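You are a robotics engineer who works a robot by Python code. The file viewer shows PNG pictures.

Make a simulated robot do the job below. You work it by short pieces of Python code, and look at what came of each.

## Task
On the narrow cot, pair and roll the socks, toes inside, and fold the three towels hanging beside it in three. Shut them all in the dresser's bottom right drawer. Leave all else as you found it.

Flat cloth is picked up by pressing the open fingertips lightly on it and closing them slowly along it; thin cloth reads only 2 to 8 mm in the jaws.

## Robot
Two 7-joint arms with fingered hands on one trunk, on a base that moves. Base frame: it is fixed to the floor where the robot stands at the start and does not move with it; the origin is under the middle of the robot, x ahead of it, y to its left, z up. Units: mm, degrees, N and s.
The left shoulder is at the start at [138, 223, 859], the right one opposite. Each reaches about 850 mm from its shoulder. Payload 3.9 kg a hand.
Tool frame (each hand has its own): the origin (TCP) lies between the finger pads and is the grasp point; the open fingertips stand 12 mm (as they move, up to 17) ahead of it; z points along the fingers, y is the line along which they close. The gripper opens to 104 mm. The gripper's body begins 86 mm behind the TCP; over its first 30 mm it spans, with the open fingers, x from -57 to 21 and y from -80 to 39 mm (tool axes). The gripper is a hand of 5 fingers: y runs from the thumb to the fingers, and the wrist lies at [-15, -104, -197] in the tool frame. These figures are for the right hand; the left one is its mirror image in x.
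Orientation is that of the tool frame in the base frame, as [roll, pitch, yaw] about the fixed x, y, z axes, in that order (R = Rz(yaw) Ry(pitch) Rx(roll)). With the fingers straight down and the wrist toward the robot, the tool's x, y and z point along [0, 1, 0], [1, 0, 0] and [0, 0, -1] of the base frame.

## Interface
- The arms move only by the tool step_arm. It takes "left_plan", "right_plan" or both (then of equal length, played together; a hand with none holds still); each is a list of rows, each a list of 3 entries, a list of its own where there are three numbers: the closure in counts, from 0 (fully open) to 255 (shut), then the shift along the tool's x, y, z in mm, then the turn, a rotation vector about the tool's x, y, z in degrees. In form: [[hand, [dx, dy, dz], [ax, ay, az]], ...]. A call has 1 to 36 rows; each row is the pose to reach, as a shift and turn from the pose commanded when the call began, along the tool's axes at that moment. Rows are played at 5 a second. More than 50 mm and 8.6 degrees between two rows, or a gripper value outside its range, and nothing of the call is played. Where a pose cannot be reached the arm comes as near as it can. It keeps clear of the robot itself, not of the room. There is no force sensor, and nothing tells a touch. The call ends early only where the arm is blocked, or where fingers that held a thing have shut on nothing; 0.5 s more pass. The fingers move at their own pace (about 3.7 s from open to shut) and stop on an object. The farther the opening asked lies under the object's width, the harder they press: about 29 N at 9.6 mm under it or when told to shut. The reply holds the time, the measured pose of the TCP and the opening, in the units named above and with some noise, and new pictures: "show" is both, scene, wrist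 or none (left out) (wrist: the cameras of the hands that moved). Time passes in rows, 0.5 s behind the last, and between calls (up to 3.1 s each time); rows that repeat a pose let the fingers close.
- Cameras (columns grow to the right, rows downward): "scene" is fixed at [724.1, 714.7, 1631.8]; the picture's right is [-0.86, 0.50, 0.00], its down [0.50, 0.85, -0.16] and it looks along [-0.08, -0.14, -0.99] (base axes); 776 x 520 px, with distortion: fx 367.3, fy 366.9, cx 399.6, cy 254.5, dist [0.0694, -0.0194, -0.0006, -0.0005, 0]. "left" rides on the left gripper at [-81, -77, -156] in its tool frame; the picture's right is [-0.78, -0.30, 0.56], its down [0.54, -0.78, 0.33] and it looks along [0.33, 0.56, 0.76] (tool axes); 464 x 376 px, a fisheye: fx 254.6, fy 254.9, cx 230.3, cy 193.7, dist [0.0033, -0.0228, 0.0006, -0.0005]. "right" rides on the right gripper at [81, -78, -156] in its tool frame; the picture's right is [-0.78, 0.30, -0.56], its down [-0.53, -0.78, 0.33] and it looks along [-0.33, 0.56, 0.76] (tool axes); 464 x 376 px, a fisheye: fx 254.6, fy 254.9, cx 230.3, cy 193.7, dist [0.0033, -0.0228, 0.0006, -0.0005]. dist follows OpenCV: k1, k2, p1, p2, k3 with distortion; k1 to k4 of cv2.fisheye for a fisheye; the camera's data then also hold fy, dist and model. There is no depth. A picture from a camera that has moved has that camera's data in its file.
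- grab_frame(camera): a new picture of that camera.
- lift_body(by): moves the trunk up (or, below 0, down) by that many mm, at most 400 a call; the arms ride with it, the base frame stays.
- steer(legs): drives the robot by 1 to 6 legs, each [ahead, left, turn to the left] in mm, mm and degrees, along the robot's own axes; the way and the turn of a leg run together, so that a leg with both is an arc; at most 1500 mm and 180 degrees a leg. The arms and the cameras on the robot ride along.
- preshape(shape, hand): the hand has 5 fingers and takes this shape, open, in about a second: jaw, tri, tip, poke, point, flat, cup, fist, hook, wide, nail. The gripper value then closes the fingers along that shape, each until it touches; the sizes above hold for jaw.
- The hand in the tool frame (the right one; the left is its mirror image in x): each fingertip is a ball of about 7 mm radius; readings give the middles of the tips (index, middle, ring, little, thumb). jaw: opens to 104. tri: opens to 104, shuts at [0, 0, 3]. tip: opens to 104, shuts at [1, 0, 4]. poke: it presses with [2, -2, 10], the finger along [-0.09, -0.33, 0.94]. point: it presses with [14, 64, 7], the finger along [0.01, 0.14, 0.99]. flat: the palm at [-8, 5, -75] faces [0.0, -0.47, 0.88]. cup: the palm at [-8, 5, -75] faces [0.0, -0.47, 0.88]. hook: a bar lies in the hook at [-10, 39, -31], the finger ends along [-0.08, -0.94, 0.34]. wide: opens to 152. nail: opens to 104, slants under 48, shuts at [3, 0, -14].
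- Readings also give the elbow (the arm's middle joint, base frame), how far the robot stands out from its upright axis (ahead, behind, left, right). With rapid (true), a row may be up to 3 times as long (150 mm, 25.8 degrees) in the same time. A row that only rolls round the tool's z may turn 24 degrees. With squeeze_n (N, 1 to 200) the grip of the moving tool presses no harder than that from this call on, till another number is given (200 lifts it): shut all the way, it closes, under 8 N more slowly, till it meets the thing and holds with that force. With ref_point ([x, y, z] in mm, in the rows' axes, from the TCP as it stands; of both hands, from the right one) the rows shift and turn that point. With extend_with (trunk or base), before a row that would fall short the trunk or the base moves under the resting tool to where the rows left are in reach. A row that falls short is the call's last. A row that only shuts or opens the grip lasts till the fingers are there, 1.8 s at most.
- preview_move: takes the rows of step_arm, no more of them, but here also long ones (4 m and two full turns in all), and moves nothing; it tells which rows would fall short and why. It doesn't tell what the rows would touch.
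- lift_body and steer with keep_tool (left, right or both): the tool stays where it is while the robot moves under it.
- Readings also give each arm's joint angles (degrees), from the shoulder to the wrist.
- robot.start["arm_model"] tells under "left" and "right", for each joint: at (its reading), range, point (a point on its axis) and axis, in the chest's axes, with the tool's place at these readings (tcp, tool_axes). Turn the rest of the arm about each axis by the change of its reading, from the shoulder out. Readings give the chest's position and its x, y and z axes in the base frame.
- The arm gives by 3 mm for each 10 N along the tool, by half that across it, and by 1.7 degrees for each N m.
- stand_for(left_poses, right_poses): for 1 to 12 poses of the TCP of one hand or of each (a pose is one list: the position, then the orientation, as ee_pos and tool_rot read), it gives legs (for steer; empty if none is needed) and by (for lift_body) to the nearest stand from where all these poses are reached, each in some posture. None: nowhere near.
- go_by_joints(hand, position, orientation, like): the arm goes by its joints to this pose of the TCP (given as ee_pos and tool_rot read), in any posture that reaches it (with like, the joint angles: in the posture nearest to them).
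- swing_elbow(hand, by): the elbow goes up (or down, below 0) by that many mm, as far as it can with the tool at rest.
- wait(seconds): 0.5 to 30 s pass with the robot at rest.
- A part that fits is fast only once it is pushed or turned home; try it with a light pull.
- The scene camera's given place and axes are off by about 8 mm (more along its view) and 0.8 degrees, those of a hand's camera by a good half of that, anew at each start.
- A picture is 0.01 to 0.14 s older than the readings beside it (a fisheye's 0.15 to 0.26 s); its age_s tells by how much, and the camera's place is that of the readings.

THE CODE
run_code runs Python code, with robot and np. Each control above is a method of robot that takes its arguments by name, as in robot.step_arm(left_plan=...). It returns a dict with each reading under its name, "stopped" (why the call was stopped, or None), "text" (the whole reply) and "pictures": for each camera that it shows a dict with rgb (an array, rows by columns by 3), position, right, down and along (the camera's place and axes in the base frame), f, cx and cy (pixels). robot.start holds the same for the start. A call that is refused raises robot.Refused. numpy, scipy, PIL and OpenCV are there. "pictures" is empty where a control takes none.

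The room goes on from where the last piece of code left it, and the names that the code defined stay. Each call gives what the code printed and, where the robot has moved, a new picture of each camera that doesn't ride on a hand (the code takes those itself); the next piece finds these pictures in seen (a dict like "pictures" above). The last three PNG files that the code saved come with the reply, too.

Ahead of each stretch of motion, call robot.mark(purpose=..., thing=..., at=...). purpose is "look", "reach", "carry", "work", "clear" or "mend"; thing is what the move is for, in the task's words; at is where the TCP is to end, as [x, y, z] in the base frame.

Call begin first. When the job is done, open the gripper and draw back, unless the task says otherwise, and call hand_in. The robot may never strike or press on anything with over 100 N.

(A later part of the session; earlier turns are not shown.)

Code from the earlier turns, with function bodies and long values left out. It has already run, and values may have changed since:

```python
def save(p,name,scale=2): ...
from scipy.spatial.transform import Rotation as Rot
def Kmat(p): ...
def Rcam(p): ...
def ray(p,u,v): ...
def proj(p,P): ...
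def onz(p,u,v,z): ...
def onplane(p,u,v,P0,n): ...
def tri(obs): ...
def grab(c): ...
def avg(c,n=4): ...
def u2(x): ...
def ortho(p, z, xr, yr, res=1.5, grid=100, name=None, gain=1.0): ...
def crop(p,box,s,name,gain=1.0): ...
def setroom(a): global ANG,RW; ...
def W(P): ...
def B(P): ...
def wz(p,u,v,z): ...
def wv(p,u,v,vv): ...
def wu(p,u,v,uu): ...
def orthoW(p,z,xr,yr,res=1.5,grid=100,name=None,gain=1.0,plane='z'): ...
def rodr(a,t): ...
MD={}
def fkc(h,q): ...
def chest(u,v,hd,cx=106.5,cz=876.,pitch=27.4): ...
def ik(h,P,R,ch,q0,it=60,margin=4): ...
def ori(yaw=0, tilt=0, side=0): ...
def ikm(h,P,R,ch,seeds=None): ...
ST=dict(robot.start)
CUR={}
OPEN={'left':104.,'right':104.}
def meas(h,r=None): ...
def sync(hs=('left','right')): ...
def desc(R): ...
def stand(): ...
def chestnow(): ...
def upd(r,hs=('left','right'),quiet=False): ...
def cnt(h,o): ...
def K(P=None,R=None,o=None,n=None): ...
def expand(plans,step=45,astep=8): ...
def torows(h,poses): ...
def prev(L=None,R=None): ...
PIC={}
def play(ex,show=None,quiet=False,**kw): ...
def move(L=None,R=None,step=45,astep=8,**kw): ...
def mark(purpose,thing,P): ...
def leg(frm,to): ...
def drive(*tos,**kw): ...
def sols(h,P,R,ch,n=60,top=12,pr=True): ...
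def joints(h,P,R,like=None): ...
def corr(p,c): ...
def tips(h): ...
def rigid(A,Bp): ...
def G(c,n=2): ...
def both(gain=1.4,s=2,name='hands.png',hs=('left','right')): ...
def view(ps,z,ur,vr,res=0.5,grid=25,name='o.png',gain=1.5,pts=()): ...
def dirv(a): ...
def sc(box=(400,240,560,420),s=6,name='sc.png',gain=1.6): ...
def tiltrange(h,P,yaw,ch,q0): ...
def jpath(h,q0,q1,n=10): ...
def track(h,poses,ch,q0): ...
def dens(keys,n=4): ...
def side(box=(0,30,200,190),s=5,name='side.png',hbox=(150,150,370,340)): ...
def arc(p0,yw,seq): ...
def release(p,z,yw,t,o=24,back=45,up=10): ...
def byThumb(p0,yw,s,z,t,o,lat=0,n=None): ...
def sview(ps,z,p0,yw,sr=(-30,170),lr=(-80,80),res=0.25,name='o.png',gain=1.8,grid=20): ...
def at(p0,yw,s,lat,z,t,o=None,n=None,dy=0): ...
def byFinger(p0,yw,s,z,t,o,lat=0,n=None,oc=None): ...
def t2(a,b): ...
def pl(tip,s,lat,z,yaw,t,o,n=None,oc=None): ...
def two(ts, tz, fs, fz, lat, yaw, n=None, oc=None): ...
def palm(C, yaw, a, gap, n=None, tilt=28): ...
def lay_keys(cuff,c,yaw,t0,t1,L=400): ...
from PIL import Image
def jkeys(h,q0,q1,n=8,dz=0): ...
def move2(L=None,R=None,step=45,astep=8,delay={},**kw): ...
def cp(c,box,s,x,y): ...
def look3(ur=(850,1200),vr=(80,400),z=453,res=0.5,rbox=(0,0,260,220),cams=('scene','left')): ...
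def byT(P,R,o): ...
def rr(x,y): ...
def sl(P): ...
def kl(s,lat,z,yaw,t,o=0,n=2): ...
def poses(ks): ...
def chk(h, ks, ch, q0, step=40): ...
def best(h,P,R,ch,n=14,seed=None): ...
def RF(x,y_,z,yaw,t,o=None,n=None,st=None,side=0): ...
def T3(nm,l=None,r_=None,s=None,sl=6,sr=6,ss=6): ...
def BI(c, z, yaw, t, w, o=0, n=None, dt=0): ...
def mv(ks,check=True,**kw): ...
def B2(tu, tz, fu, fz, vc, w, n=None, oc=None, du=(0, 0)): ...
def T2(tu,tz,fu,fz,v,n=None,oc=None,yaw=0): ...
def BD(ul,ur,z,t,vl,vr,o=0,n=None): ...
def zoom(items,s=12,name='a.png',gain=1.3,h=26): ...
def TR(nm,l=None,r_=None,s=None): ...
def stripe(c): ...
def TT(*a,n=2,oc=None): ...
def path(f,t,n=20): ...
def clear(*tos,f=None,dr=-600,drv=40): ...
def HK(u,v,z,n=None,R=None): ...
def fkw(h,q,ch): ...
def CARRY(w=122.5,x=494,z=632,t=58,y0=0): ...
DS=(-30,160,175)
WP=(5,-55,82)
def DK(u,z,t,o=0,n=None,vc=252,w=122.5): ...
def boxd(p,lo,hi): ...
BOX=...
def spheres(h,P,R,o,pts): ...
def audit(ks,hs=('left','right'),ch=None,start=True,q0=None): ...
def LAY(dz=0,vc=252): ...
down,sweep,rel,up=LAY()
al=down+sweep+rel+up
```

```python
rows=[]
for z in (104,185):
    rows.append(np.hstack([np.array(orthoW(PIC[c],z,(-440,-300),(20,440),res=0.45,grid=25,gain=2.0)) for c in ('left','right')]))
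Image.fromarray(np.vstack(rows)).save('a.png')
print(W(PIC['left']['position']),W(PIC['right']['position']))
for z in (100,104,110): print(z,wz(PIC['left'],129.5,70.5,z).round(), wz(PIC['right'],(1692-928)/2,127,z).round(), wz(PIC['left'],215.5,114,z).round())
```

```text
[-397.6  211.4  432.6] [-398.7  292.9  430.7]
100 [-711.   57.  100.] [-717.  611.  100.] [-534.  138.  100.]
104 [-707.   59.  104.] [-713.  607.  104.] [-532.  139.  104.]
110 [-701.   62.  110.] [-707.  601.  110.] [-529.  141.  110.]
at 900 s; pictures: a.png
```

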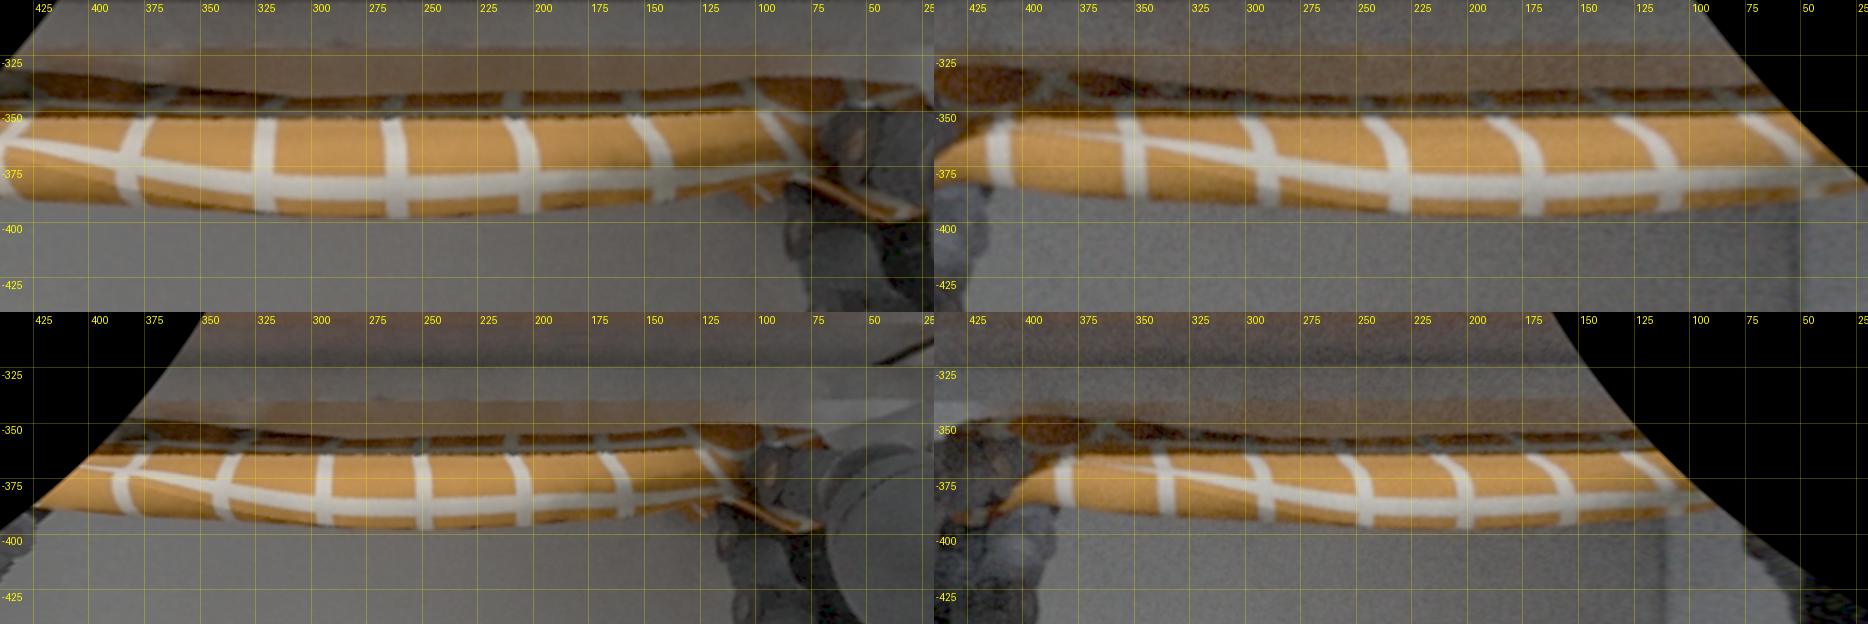

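```python
sweep=[DK(-386,244,-31),DK(-421,218,-31),DK(-466,180,-30),DK(-497,145,-30),DK(-511,126,-30)]
r=mv(sweep,step=24)
for c in ('left','right','scene'): PIC[c]=G(c,4)
both(gain=1.7)
view([PIC['left'],PIC['right']],112,(-600,-320),(40,460),res=0.5,grid=50,gain=1.8)
```

```text
t=903.3 stand=[ -36.   158.8 -184.6] chestz=873.3
 left: P=[-511.6  129.3  125.1] err=[-0.6 -0.2 -0.9] yaw180 z[0.5, -0.0, -0.87] open=0.0 elbow=[-349.   -3.  573.] q=[55, -3, -58, 24, 24, -41, 42]
 right: P=[-511.6  374.1  126.2] err=[-0.6 -0.4  0.2] yaw180 z[0.5, 0.0, -0.87] open=0.0 elbow=[-330.  443.  582.] q=[60, 10, -74, 28, 49, -36, 24]
at 903 s; pictures: scene, hands.png, o.png
```

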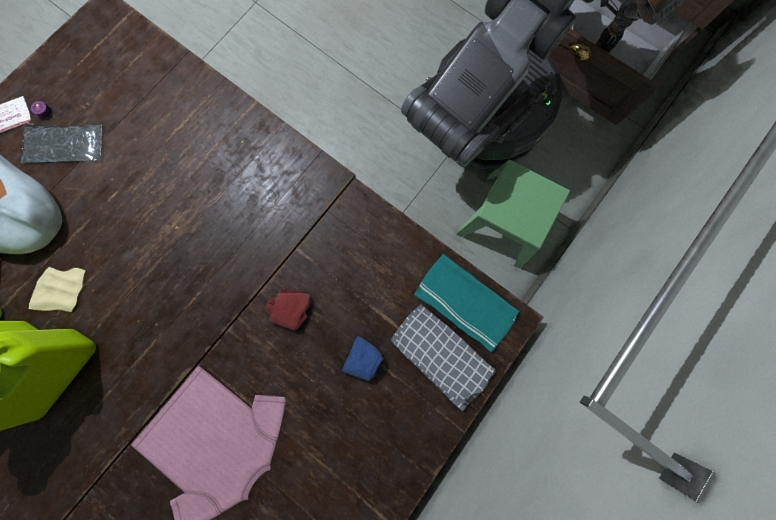

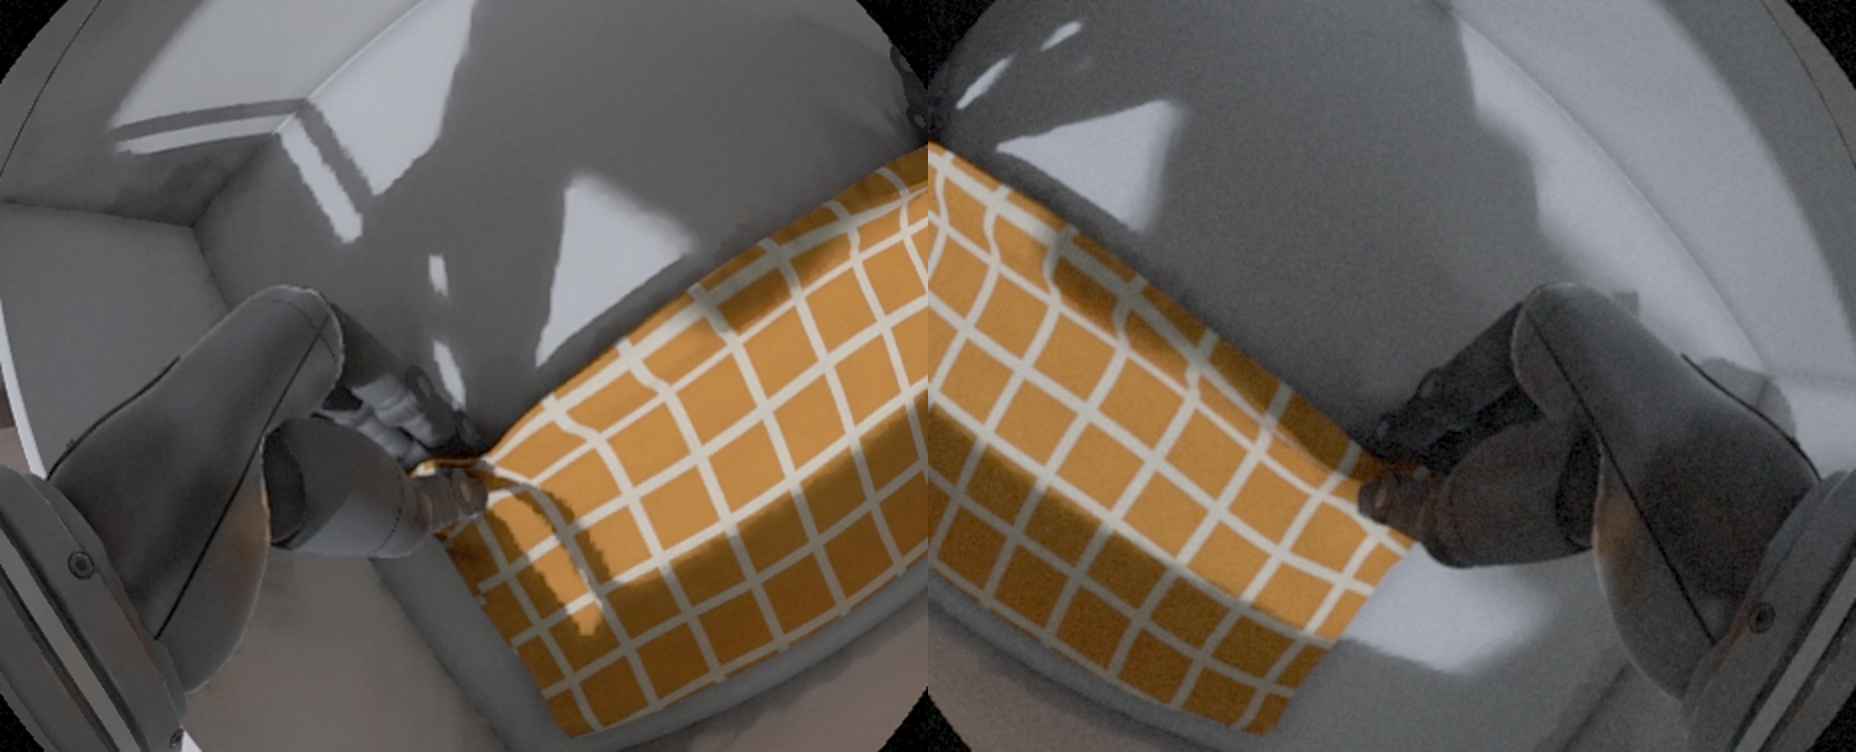

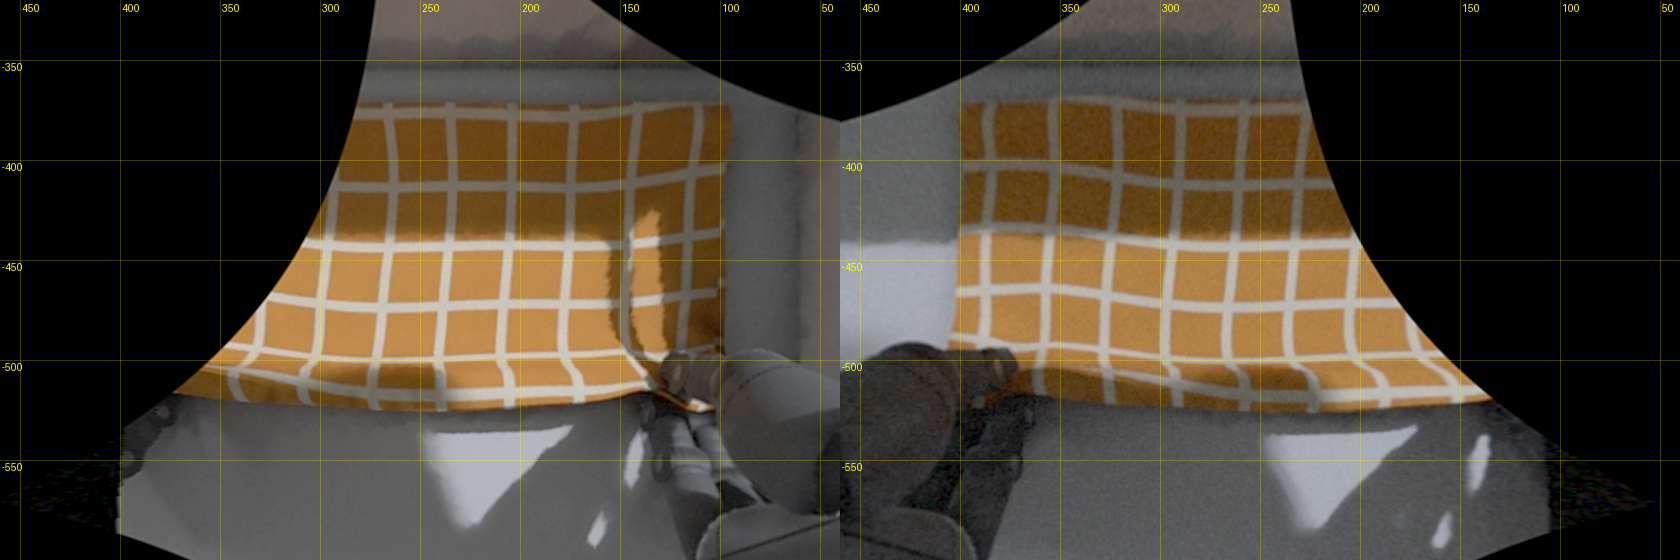

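```python
rel=[DK(-513,126,-23,15,2),DK(-521,130,-14,48,4),DK(-516,180,-14,52),DK(-500,300,-14,54)]
mark('clear','orange towel',(-500,374,300))
r=mv(rel,step=45)
for c in ('left','right','scene'): PIC[c]=G(c,4)
both(gain=1.7)
view([PIC['left'],PIC['right']],112,(-600,-320),(40,460),res=0.5,grid=50,gain=1.8)
```

```text
t=906.6 stand=[ -36.   158.8 -184.6] chestz=874.0
 left: P=[-500.9  129.7  300.4] err=[-0.9  0.2  0.4] yaw180 z[0.24, -0.0, -0.97] open=53.4 elbow=[-308. -151.  567.] q=[47, 22, -64, 95, 6, -75, 68]
 right: P=[-500.1  373.5  299.7] err=[-0.1 -1.  -0.3] yaw-180 z[0.24, -0.0, -0.97] open=51.5 elbow=[-259.  603.  627.] q=[54, 41, -70, 98, 19, -59, 61]
at 907 s; pictures: scene, hands.png, o.png
```

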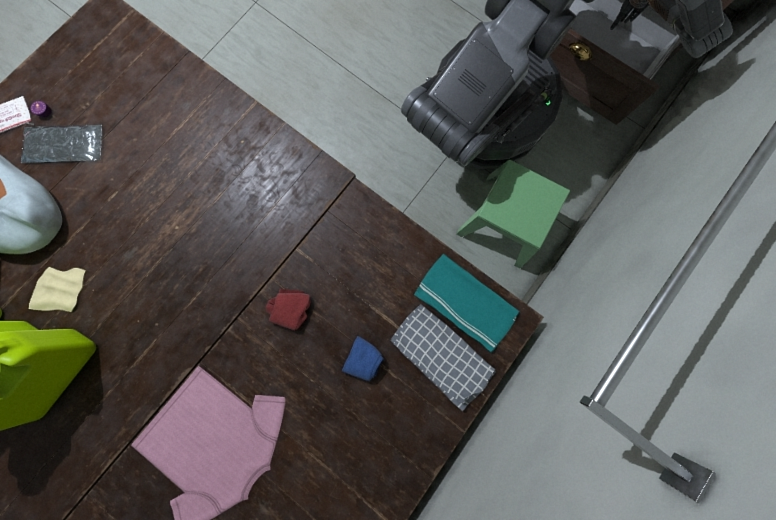

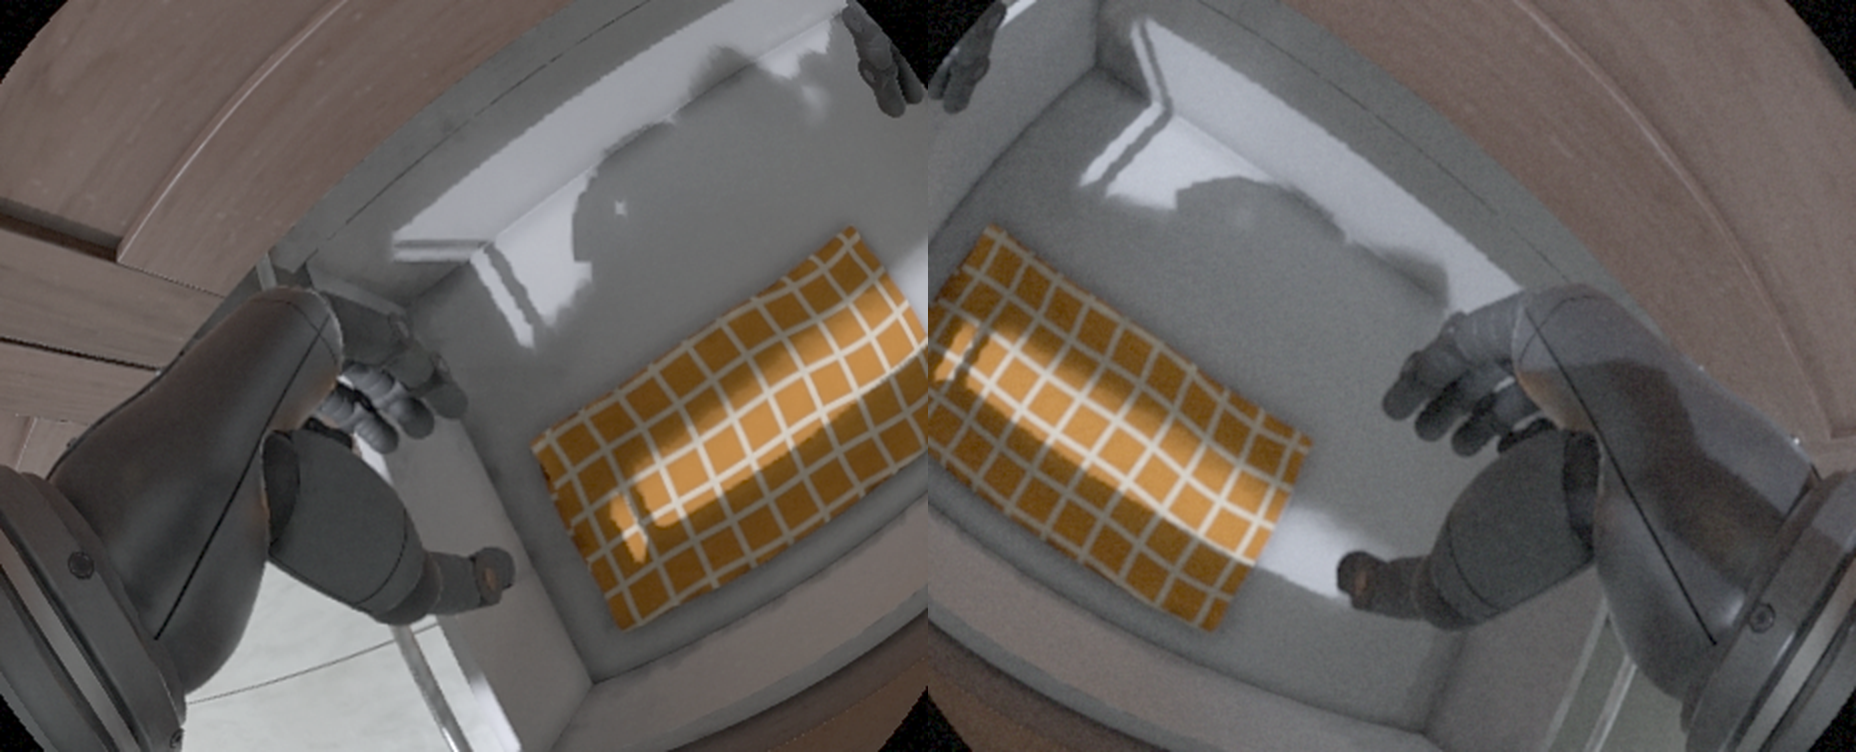

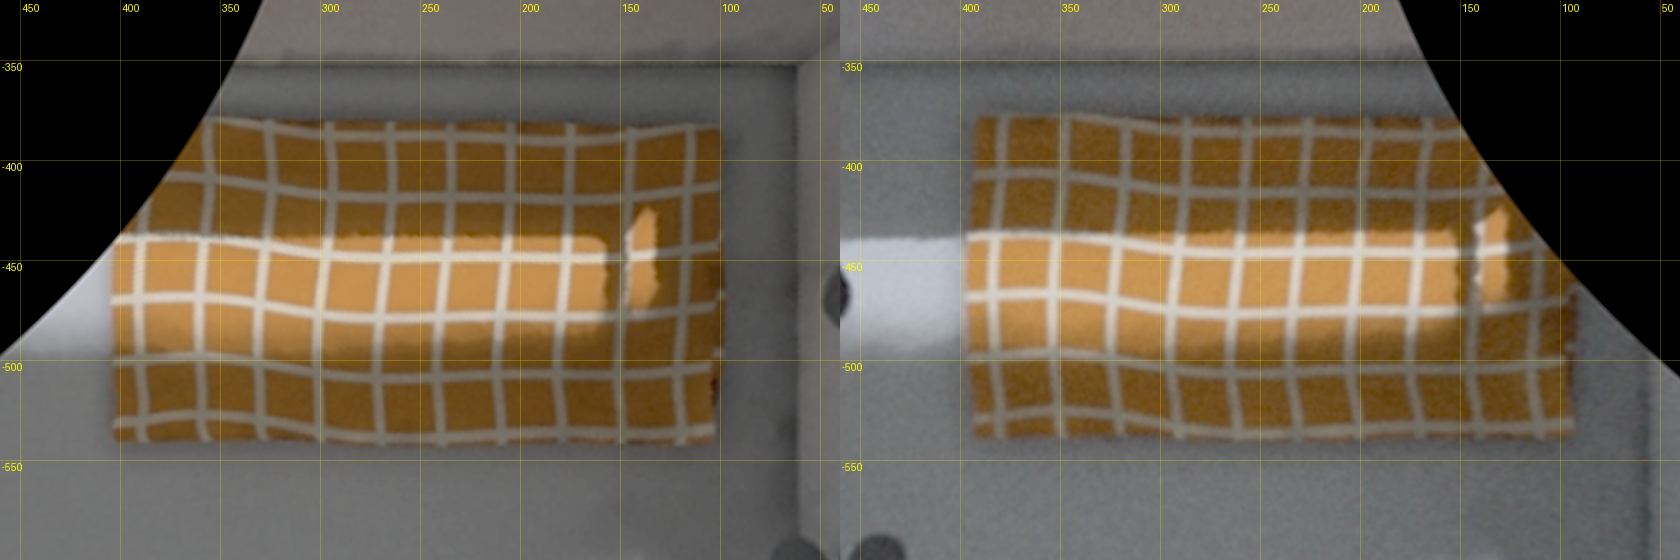

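```python
up=[DK(-490,420,0,54,vc=242),(RF(478,140,545,0,25,54),RF(478,-140,545,0,25,54))]
mark('reach','teal towel',(775,428,463))
r=mv(up,step=45)
for st in [(303,50,8),(305,52,14)]:
    c2=chest(*st)
    for h,v,s in (('left',650,1),('right',426,-1)):
        Rq=ori(16,1)
        seq=[RF(478,s*140,545,0,25,54,st=st),K((775,v,490),Rq),K((775,v,463),Rq),K((716,v-359,463),Rq)]
        E,m,ev,qs=chk(h,seq,c2,ST[h+'_joint angles']); print(st,h,E,m,ev,[q.round().astype(int).tolist() for q in qs[::6]])
clear(WP,(305,50,12),dr=-319,drv=12)
```

```text
t=908.5 stand=[ -36.   158.8 -184.6] chestz=874.2
 left: P=[-523.9   57.8  544.9] err=[-0.3  0.4 -0.1] yaw175 z[-0.42, 0.04, -0.91] open=53.4 elbow=[-293. -265.  629.] q=[46, 45, -64, 141, -23, -85, 73]
 right: P=[-501.5  335.7  544.7] err=[-0.2 -0.8 -0.3] yaw176 z[-0.42, 0.03, -0.91] open=51.5 elbow=[-234.  624.  637.] q=[49, 46, -68, 141, -23, -86, 75]
(303, 50, 8) left 0 3 617 [[45, 45, -65, 141, -24, -85, 73], [47, 86, -53, 119, 18, -38, 76], [48, 82, -53, 106, 35, -34, 59], [45, 57, -58, 133, 6, -79, 78]]
(303, 50, 8) right 93 2 15 [[49, 47, -68, 141, -24, -86, 76], [59, 0, -72, 106, -15, -98, 65], [74, -21, -81, 60, 6, -81, 78], [68, 9, -85, 111, 4, -97, 80]]
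(305, 52, 14) left 0 3 623 [[45, 45, -65, 141, -24, -85, 73], [57, 77, -55, 111, 32, -40, 58], [57, 71, -58, 111, 31, -46, 58], [53, 42, -67, 131, 3, -88, 75]]
(305, 52, 14) right 33 2 62 [[49, 47, -68, 141, -24, -86, 76], [61, -4, -70, 98, -12, -97, 67], [79, -10, -88, 81, 13, -90, 87], [73, 30, -95, 129, 5, -98, 94]]
stool gap 24 drawer gap 18 hip-drawer 76 hip u -158.0 401.0 hip v -481.0 124.0
at 909 s; pictures: scene
```

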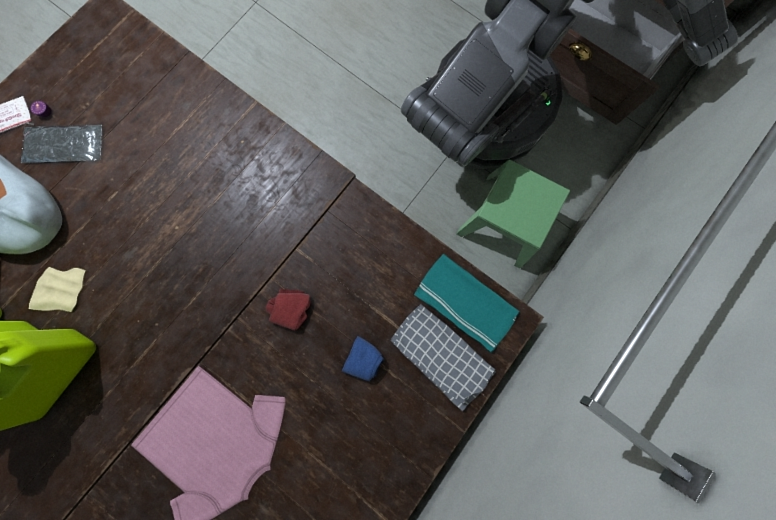

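```python
def scoopseq(v,st,s):
    return [T2(682,468,747,486,v-s*10),T2(660,484,710,526,v-s*6),T2(610,478,652,528,v),T2(604,436,650,486,v),T2(647,417,684,474,v),T2(651,448,660,460,v),K((665,v,485),ori(0,56)),K((700,v,545),ori(0,56)),K((765,v-10,605),ori(5,58)),RF(494,s*122.5+15,632,0,58,st=st)]
for st,yl,yr,vc in [((305,55,20),20,25,215),((305,55,24),20,28,240),((305,55,28),22,28,260),((290,55,24),20,28,240),((330,58,24),20,28,240)]:
    c2=chest(*st)
    for h,v,s,y_ in (('left',650,1,yl),('right',426,-1,yr)):
        Rq=ori(y_,1)
        seq=[RF(478,s*140,545,0,25,54,st=st),K((775,v,490),Rq),K((775,v,463),Rq),K((716,v-536+vc,463),Rq)]
        E,m,ev,qs=chk(h,seq,c2,ST[h+'_joint angles'])
        E2,m2,ev2,qs2=chk(h,seq[-1:]+scoopseq(vc+s*123,st,s),c2,qs[-1])
        print(st,h,E,m,ev,'| scoop',E2,m2,'min q2',round(min(q[1] for q in qs)),'max q4',round(max(q[3] for q in qs2)))
```

```text
(305, 55, 20) left 0 3 622 | scoop 0 5 min q2 40 max q4 139
(305, 55, 20) right 0 3 68 | scoop 0 2 min q2 -16 max q4 137
(305, 55, 24) left 0 3 619 | scoop 0 5 min q2 38 max q4 139
(305, 55, 24) right 0 3 65 | scoop 0 2 min q2 -10 max q4 137
(305, 55, 28) left 0 3 613 | scoop 0 5 min q2 35 max q4 139
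(305, 55, 28) right 0 3 67 | scoop 0 2 min q2 -5 max q4 137
(290, 55, 24) left 0 3 617 | scoop 0 5 min q2 37 max q4 139
(290, 55, 24) right 0 3 64 | scoop 0 2 min q2 -9 max q4 137
(330, 58, 24) left 0 3 626 | scoop 0 5 min q2 41 max q4 139
(330, 58, 24) right 0 3 68 | scoop 0 2 min q2 -10 max q4 138
at 909 s; pictures: none, as the robot has not moved
```

```python
clear((20,-50,88),(310,56,22),dr=-319,drv=12)
r=drive((20,-50,88),(310,56,22))
for c in ('left','right','scene'): PIC[c]=G(c,4)
view([PIC['scene']],456,(620,1050),(0,780),res=0.7,grid=50); both()
vc=228; vl,vr=vc+123,vc-123
RL_,RR_=ori(20,1),ori(26,1)
A=[(K((770,640,500),ori(20,8),54),K((770,415,500),ori(26,8),54)),(K((776,647,470),RL_,54),K((776,425,470),RR_,54)),(K((776,647,463.3),RL_,54,2),K((776,425,463.3),RR_,54,2))]
Bk=[(K((770,647-160,463.3),RL_,54),K((770,425-160,463.3),RR_,54)),(K((717,647-536+vc,463.3),RL_,54),K((717,425-536+vc,463.3),RR_,54))]
C=[(K((714,647-536+vc,480),ori(16,14),54,2),K((714,425-536+vc,480),ori(21,14),54,2)),tuple(T2(660,484,710,526,v,yaw=y_) for v,y_ in ((vl-6,8),(vr+6,10))),B2(610,478,652,528,vc,121),B2(604,436,650,486,vc,123)]
S_=[TT(618,418,662,480),TT(647,417,684,474),TT(648,441,666,468),TT(651,448,660,460,oc=0),BI((665,vc),485,0,56,123),BI((700,vc),545,0,56,122.5),BI((760,vc),605,10,58,122.5),CARRY(y0=0)]
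al=A+Bk+C+S_
r=prev(L=[k[0] for k in al],R=[k[1] for k in al])
```

```text
stool gap 23 drawer gap 18 hip-drawer 128 hip u -108.0 402.0 hip v -480.0 124.0
t=915.8 stand=[320.8  58.2  21. ] chestz=874.2
 left: P=[717.7 357.5 544.6] err=[0. 0. 0.] yaw21 z[0.39, 0.15, -0.91] open=53.4 elbow=[370. 549. 629.] q=[46, 45, -64, 141, -23, -85, 73]
 right: P=[817.1  96.7 545. ] err=[0. 0. 0.] yaw21 z[0.39, 0.15, -0.91] open=51.5 elbow=[ 699. -279.  638.] q=[49, 46, -68, 141, -23, -86, 75]
every row is in reach
left fingertips at the last pose, as now bent (base frame): [[571.0, 611.0, 658.0], [560.0, 624.0, 659.0], [546.0, 634.0, 662.0], [529.0, 639.0, 670.0], [540.0, 590.0, 601.0]]
right fingertips at the last pose, as now bent (base frame): [[731.0, 441.0, 659.0], [743.0, 429.0, 659.0], [752.0, 414.0, 661.0], [755.0, 397.0, 669.0], [708.0, 411.0, 601.0]]
at 916 s; pictures: scene, o.png, hands.png
```

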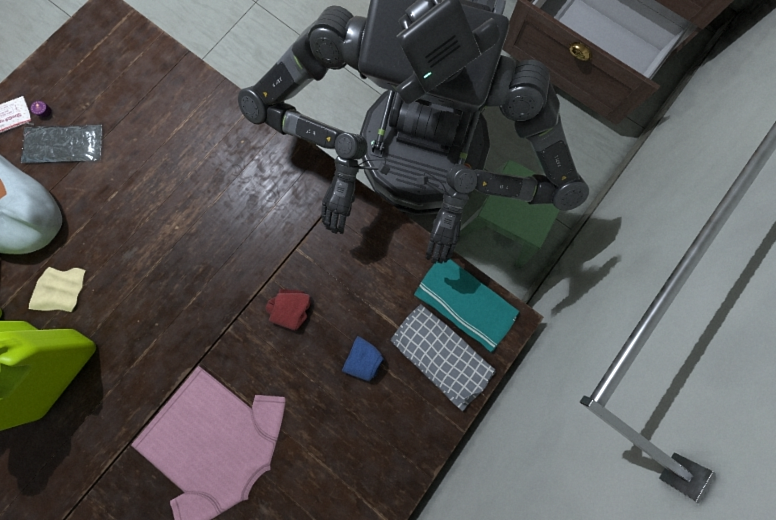

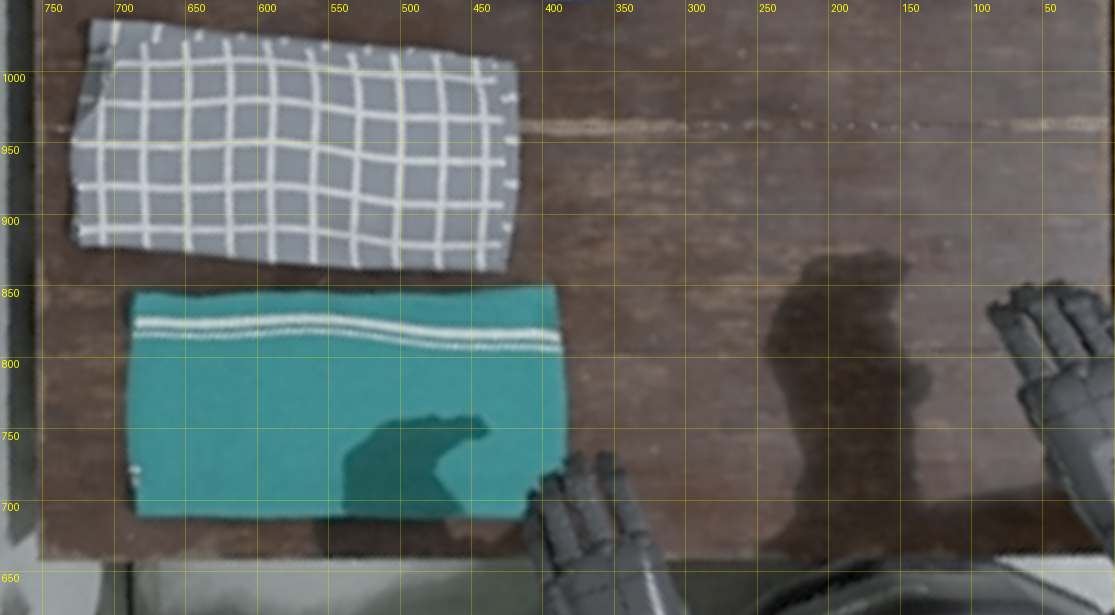

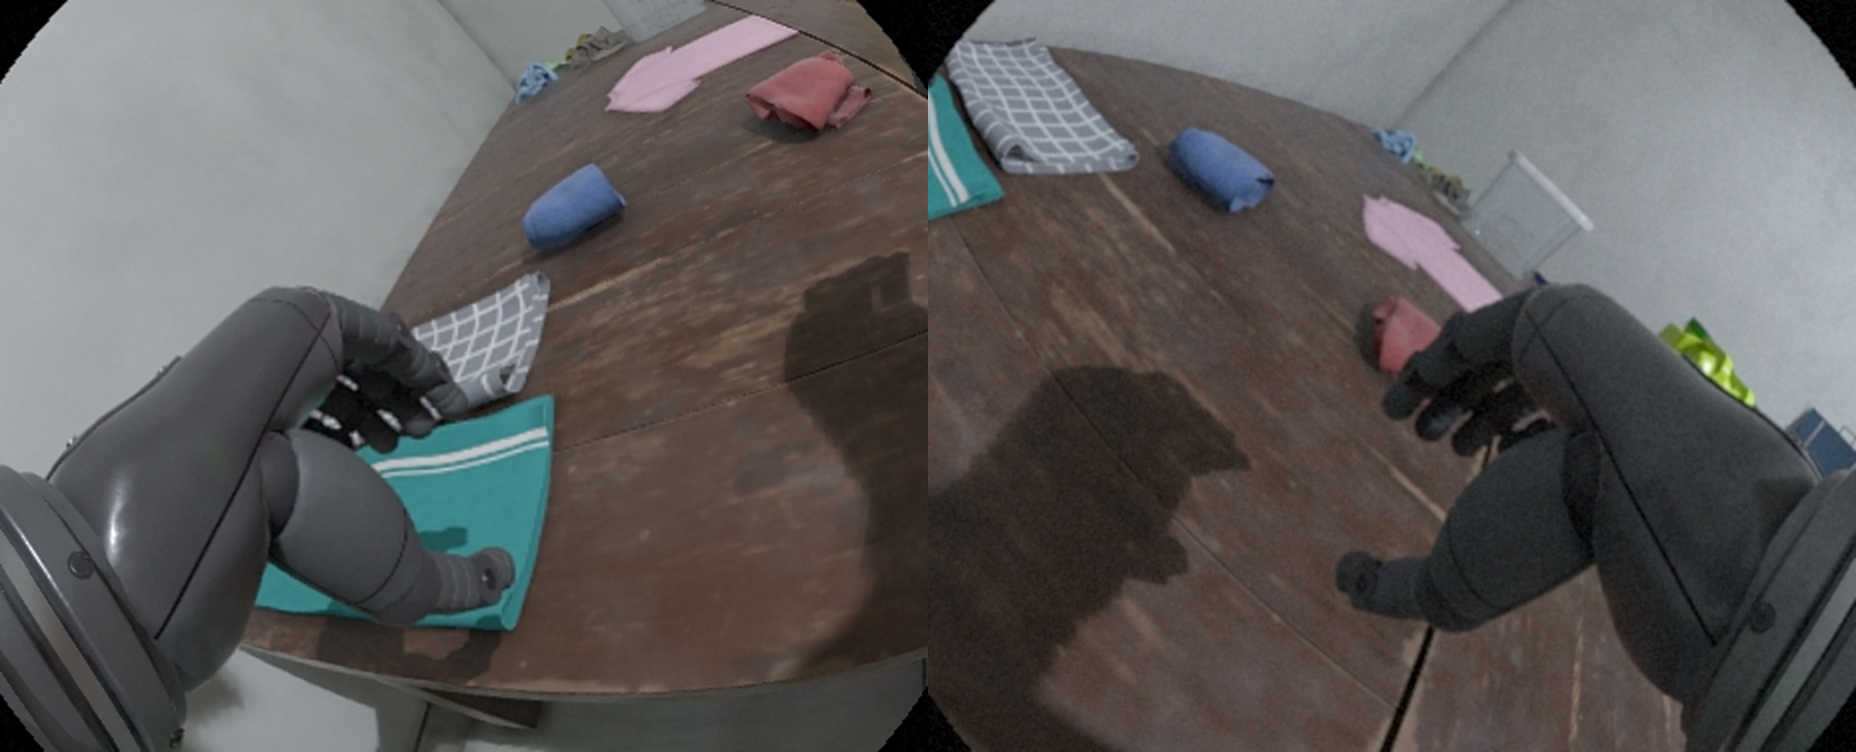

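```python
r=mv(A)
if not r.get('bad'):
    mark('carry','teal towel',Bk[-1][1]['P'])
    r=mv(Bk,step=26)
    PIC['scene']=G('scene',4); view([PIC['scene']],456,(580,900),(20,460),res=0.5,grid=25); both()
```

```text
t=918.5 stand=[320.8  58.2  21. ] chestz=875.0
 left: P=[775.2 648.2 463.9] err=[-0.8  1.2  0.6] yaw20 z[0.02, 0.01, -1.0] open=53.5 elbow=[375. 621. 743.] q=[69, 63, -60, 90, 48, -42, 35]
 right: P=[775.7 425.9 464.5] err=[-0.3  0.9  1.2] yaw26 z[0.01, 0.01, -1.0] open=51.8 elbow=[738.  64. 668.] q=[80, -11, -84, 74, 14, -83, 79]
t=921.8 stand=[320.8  58.2  21. ] chestz=874.3
 left: P=[716.5 339.3 463.8] err=[-0.5  0.3  0.5] yaw20 z[0.02, 0.01, -1.0] open=53.5 elbow=[418. 550. 635.] q=[56, 42, -68, 129, 6, -86, 72]
 right: P=[716.9 117.7 465. ] err=[-0.1  0.7  1.7] yaw26 z[0.01, 0.01, -1.0] open=53.1 elbow=[ 767. -212.  658.] q=[70, 38, -96, 137, 1, -95, 91]
at 922 s; pictures: scene, o.png, hands.png
```

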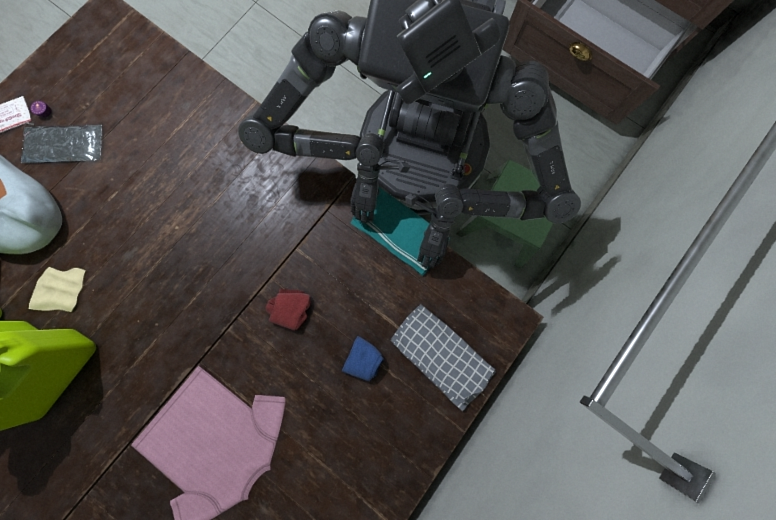

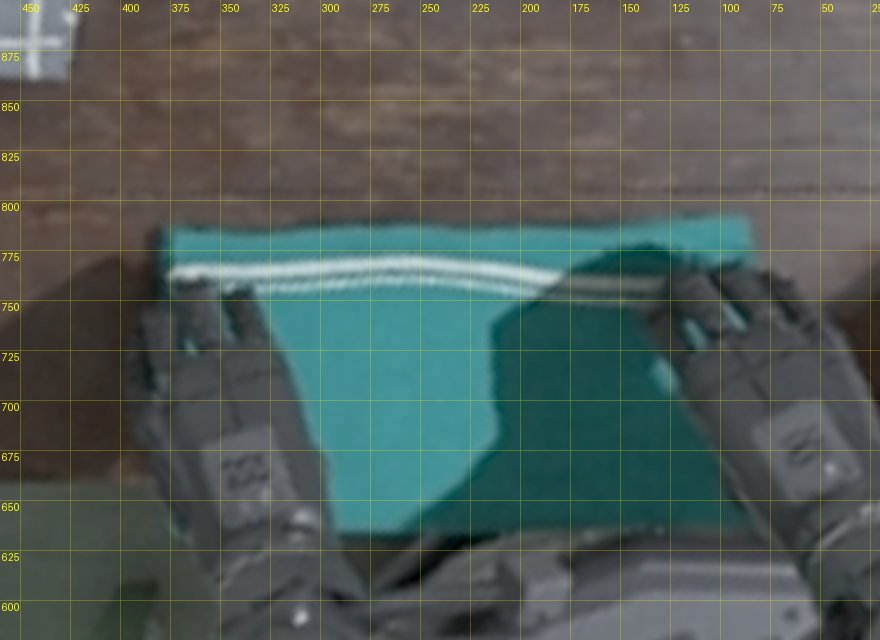

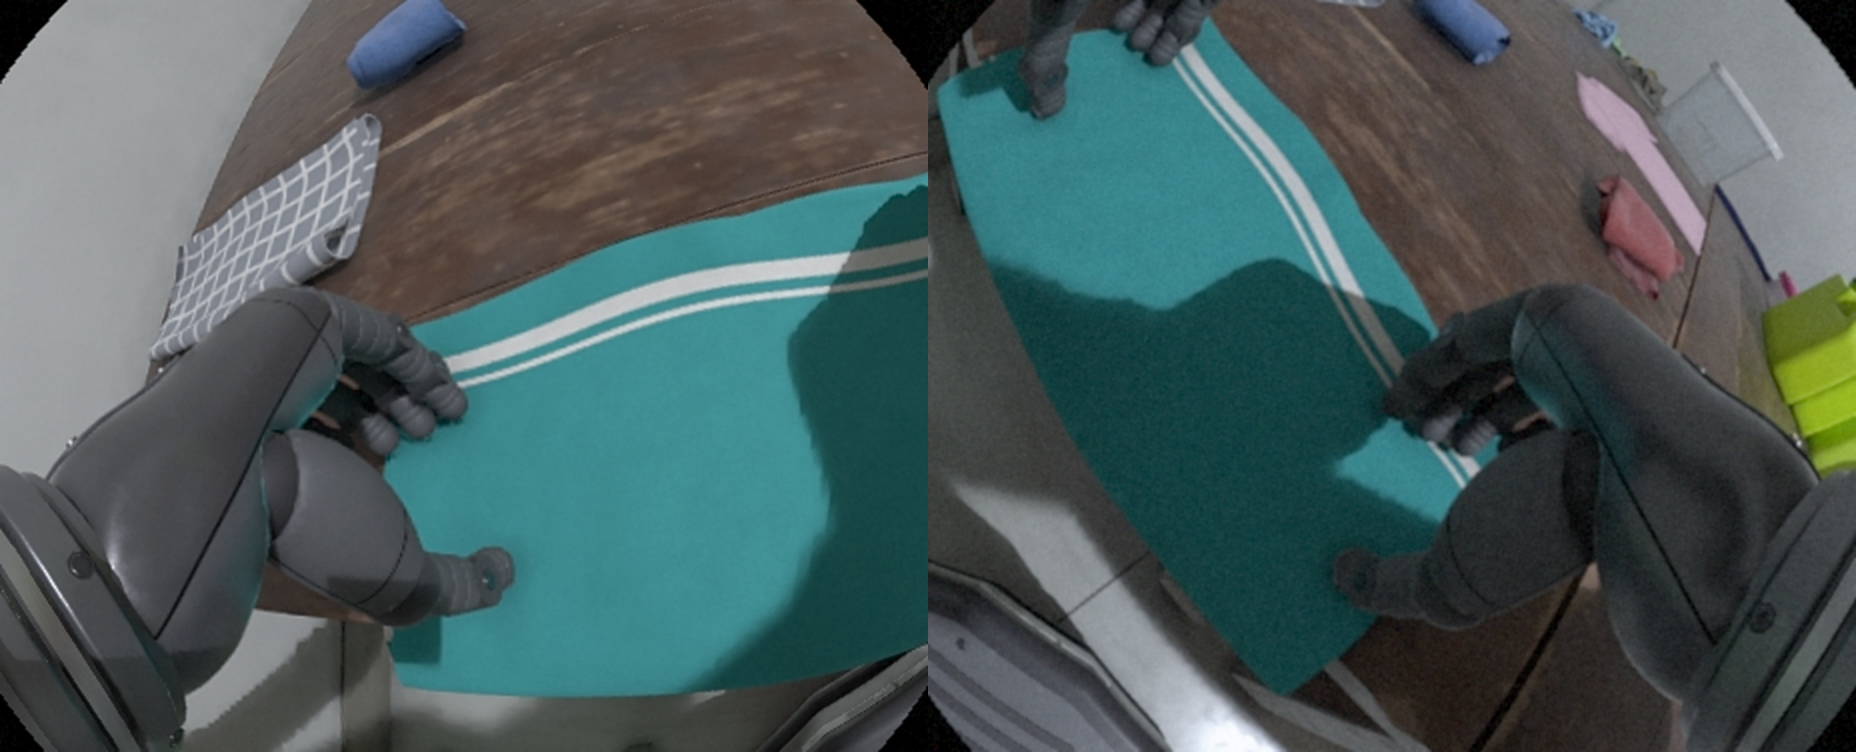

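```python
mark('reach','teal towel',(653,vr,456))
r=mv(C,step=35)
for c in ('left','right','scene'): PIC[c]=G(c,4)
view([PIC['scene']],456,(580,900),(20,460),res=0.5,grid=25); both()
```

```text
t=925.2 stand=[320.8  58.2  21. ] chestz=873.9
 left: P=[624.3 350.5 463.2] err=[-0.  -0.5 -0.1] yaw0 z[0.75, 0.0, -0.67] open=53.4 elbow=[281. 581. 688.] q=[32, 63, -84, 121, -91, -63, 122]
 right: P=[624.1 104.6 463. ] err=[-0.3 -0.4 -0.3] yaw0 z[0.75, 0.0, -0.67] open=53.0 elbow=[ 507. -196.  542.] q=[18, 17, -88, 107, -94, -109, 93]
at 925 s; pictures: scene, o.png, hands.png
```

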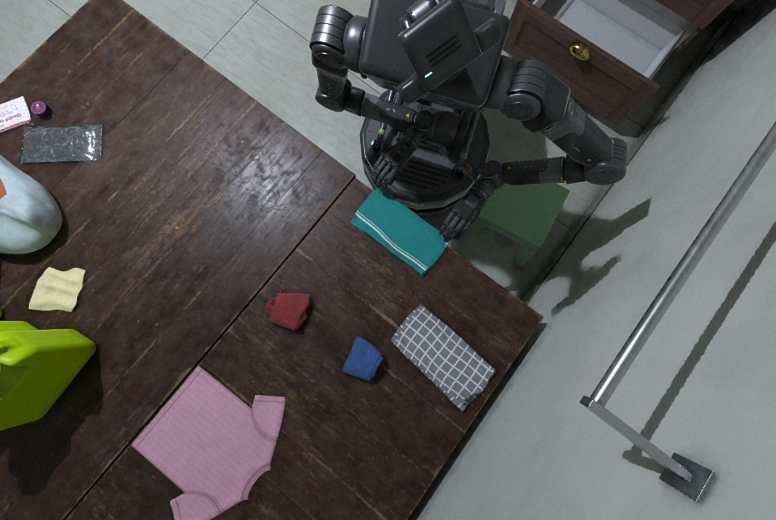

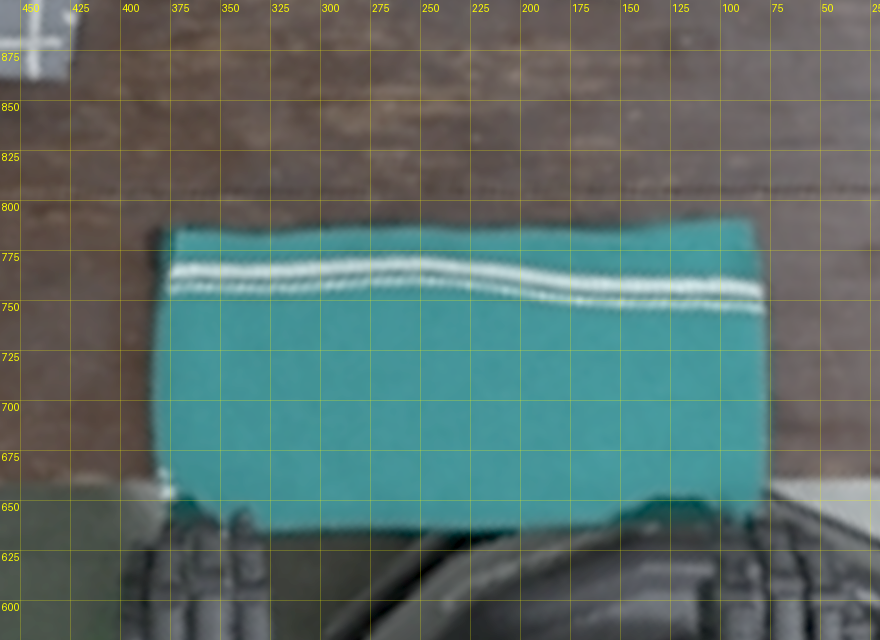

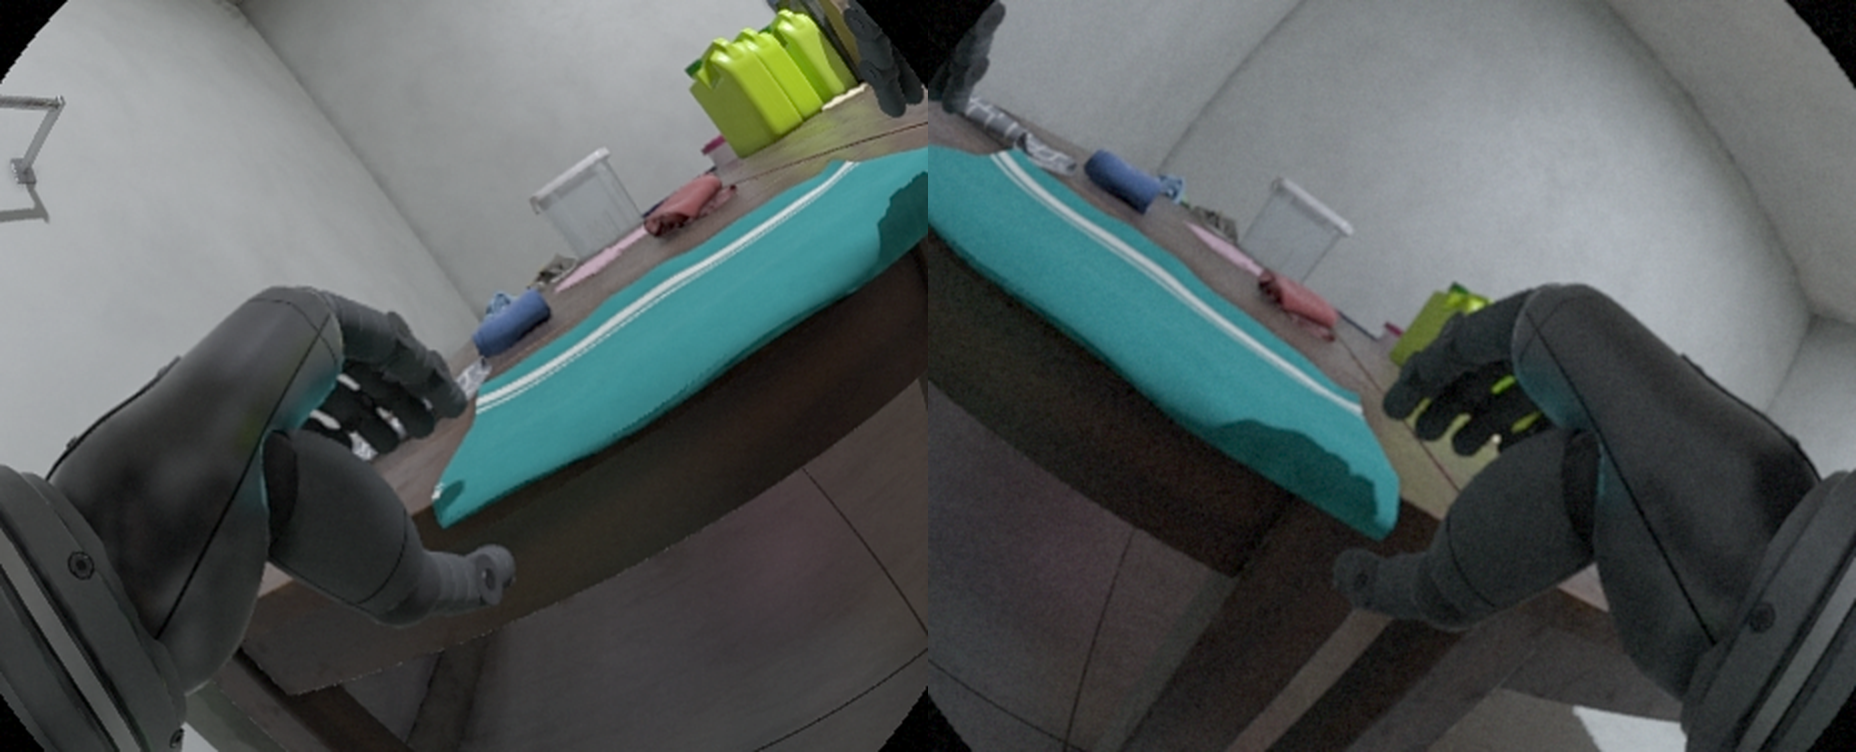

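```python
vl,vr=352,106; vc=229
r=mv([TT(620,423,663,482),TT(647,422,683,475),TT(648,432,675,472,n=1),TT(648,441,666,468),TT(650,445,662,462,oc=0),TT(651,448,660,460,n=3,oc=0),(K(n=2),K(n=2))],check=False,squeeze_n=25)
both(name='a.png')
if not r.get('bad'):
    mark('carry','teal towel',(-511,374,134))
    r=mv([BI((665,vc),485,0,56,123),BI((700,vc),545,0,56,122.5),BI((760,vc),605,10,58,122.5),CARRY(y0=0)],step=30)
    both(); sc((330,150,510,330),5)
```

```text
t=928.3 stand=[320.8  58.2  21. ] chestz=874.7
 left: P=[653.  351.6 458.4] err=[ 0.4 -0.4  2.5] yaw0 z[0.84, 0.0, -0.54] open=0.0 elbow=[297. 567. 662.] q=[34, 57, -84, 112, -99, -66, 130]
 right: P=[651.5 106.7 456.9] err=[-1.1  0.7  1. ] yaw-0 z[0.84, -0.0, -0.54] open=0.0 elbow=[ 476. -200.  548.] q=[11, 16, -75, 99, -105, -99, 99]
t=931.1 stand=[320.8  58.2  21. ] chestz=874.4
 left: P=[738.1 348.9 632.1] err=[ 0.1 -0.9  0.1] yaw21 z[0.79, 0.3, -0.53] open=0.0 elbow=[361. 537. 616.] q=[43, 43, -72, 139, -66, -80, 81]
 right: P=[825.3 120.2 632.2] err=[-0.6 -0.8  0.2] yaw21 z[0.79, 0.3, -0.53] open=0.0 elbow=[ 617. -270.  588.] q=[30, 38, -58, 139, -68, -69, 76]
at 932 s; pictures: scene, a.png, hands.png, sc.png
```

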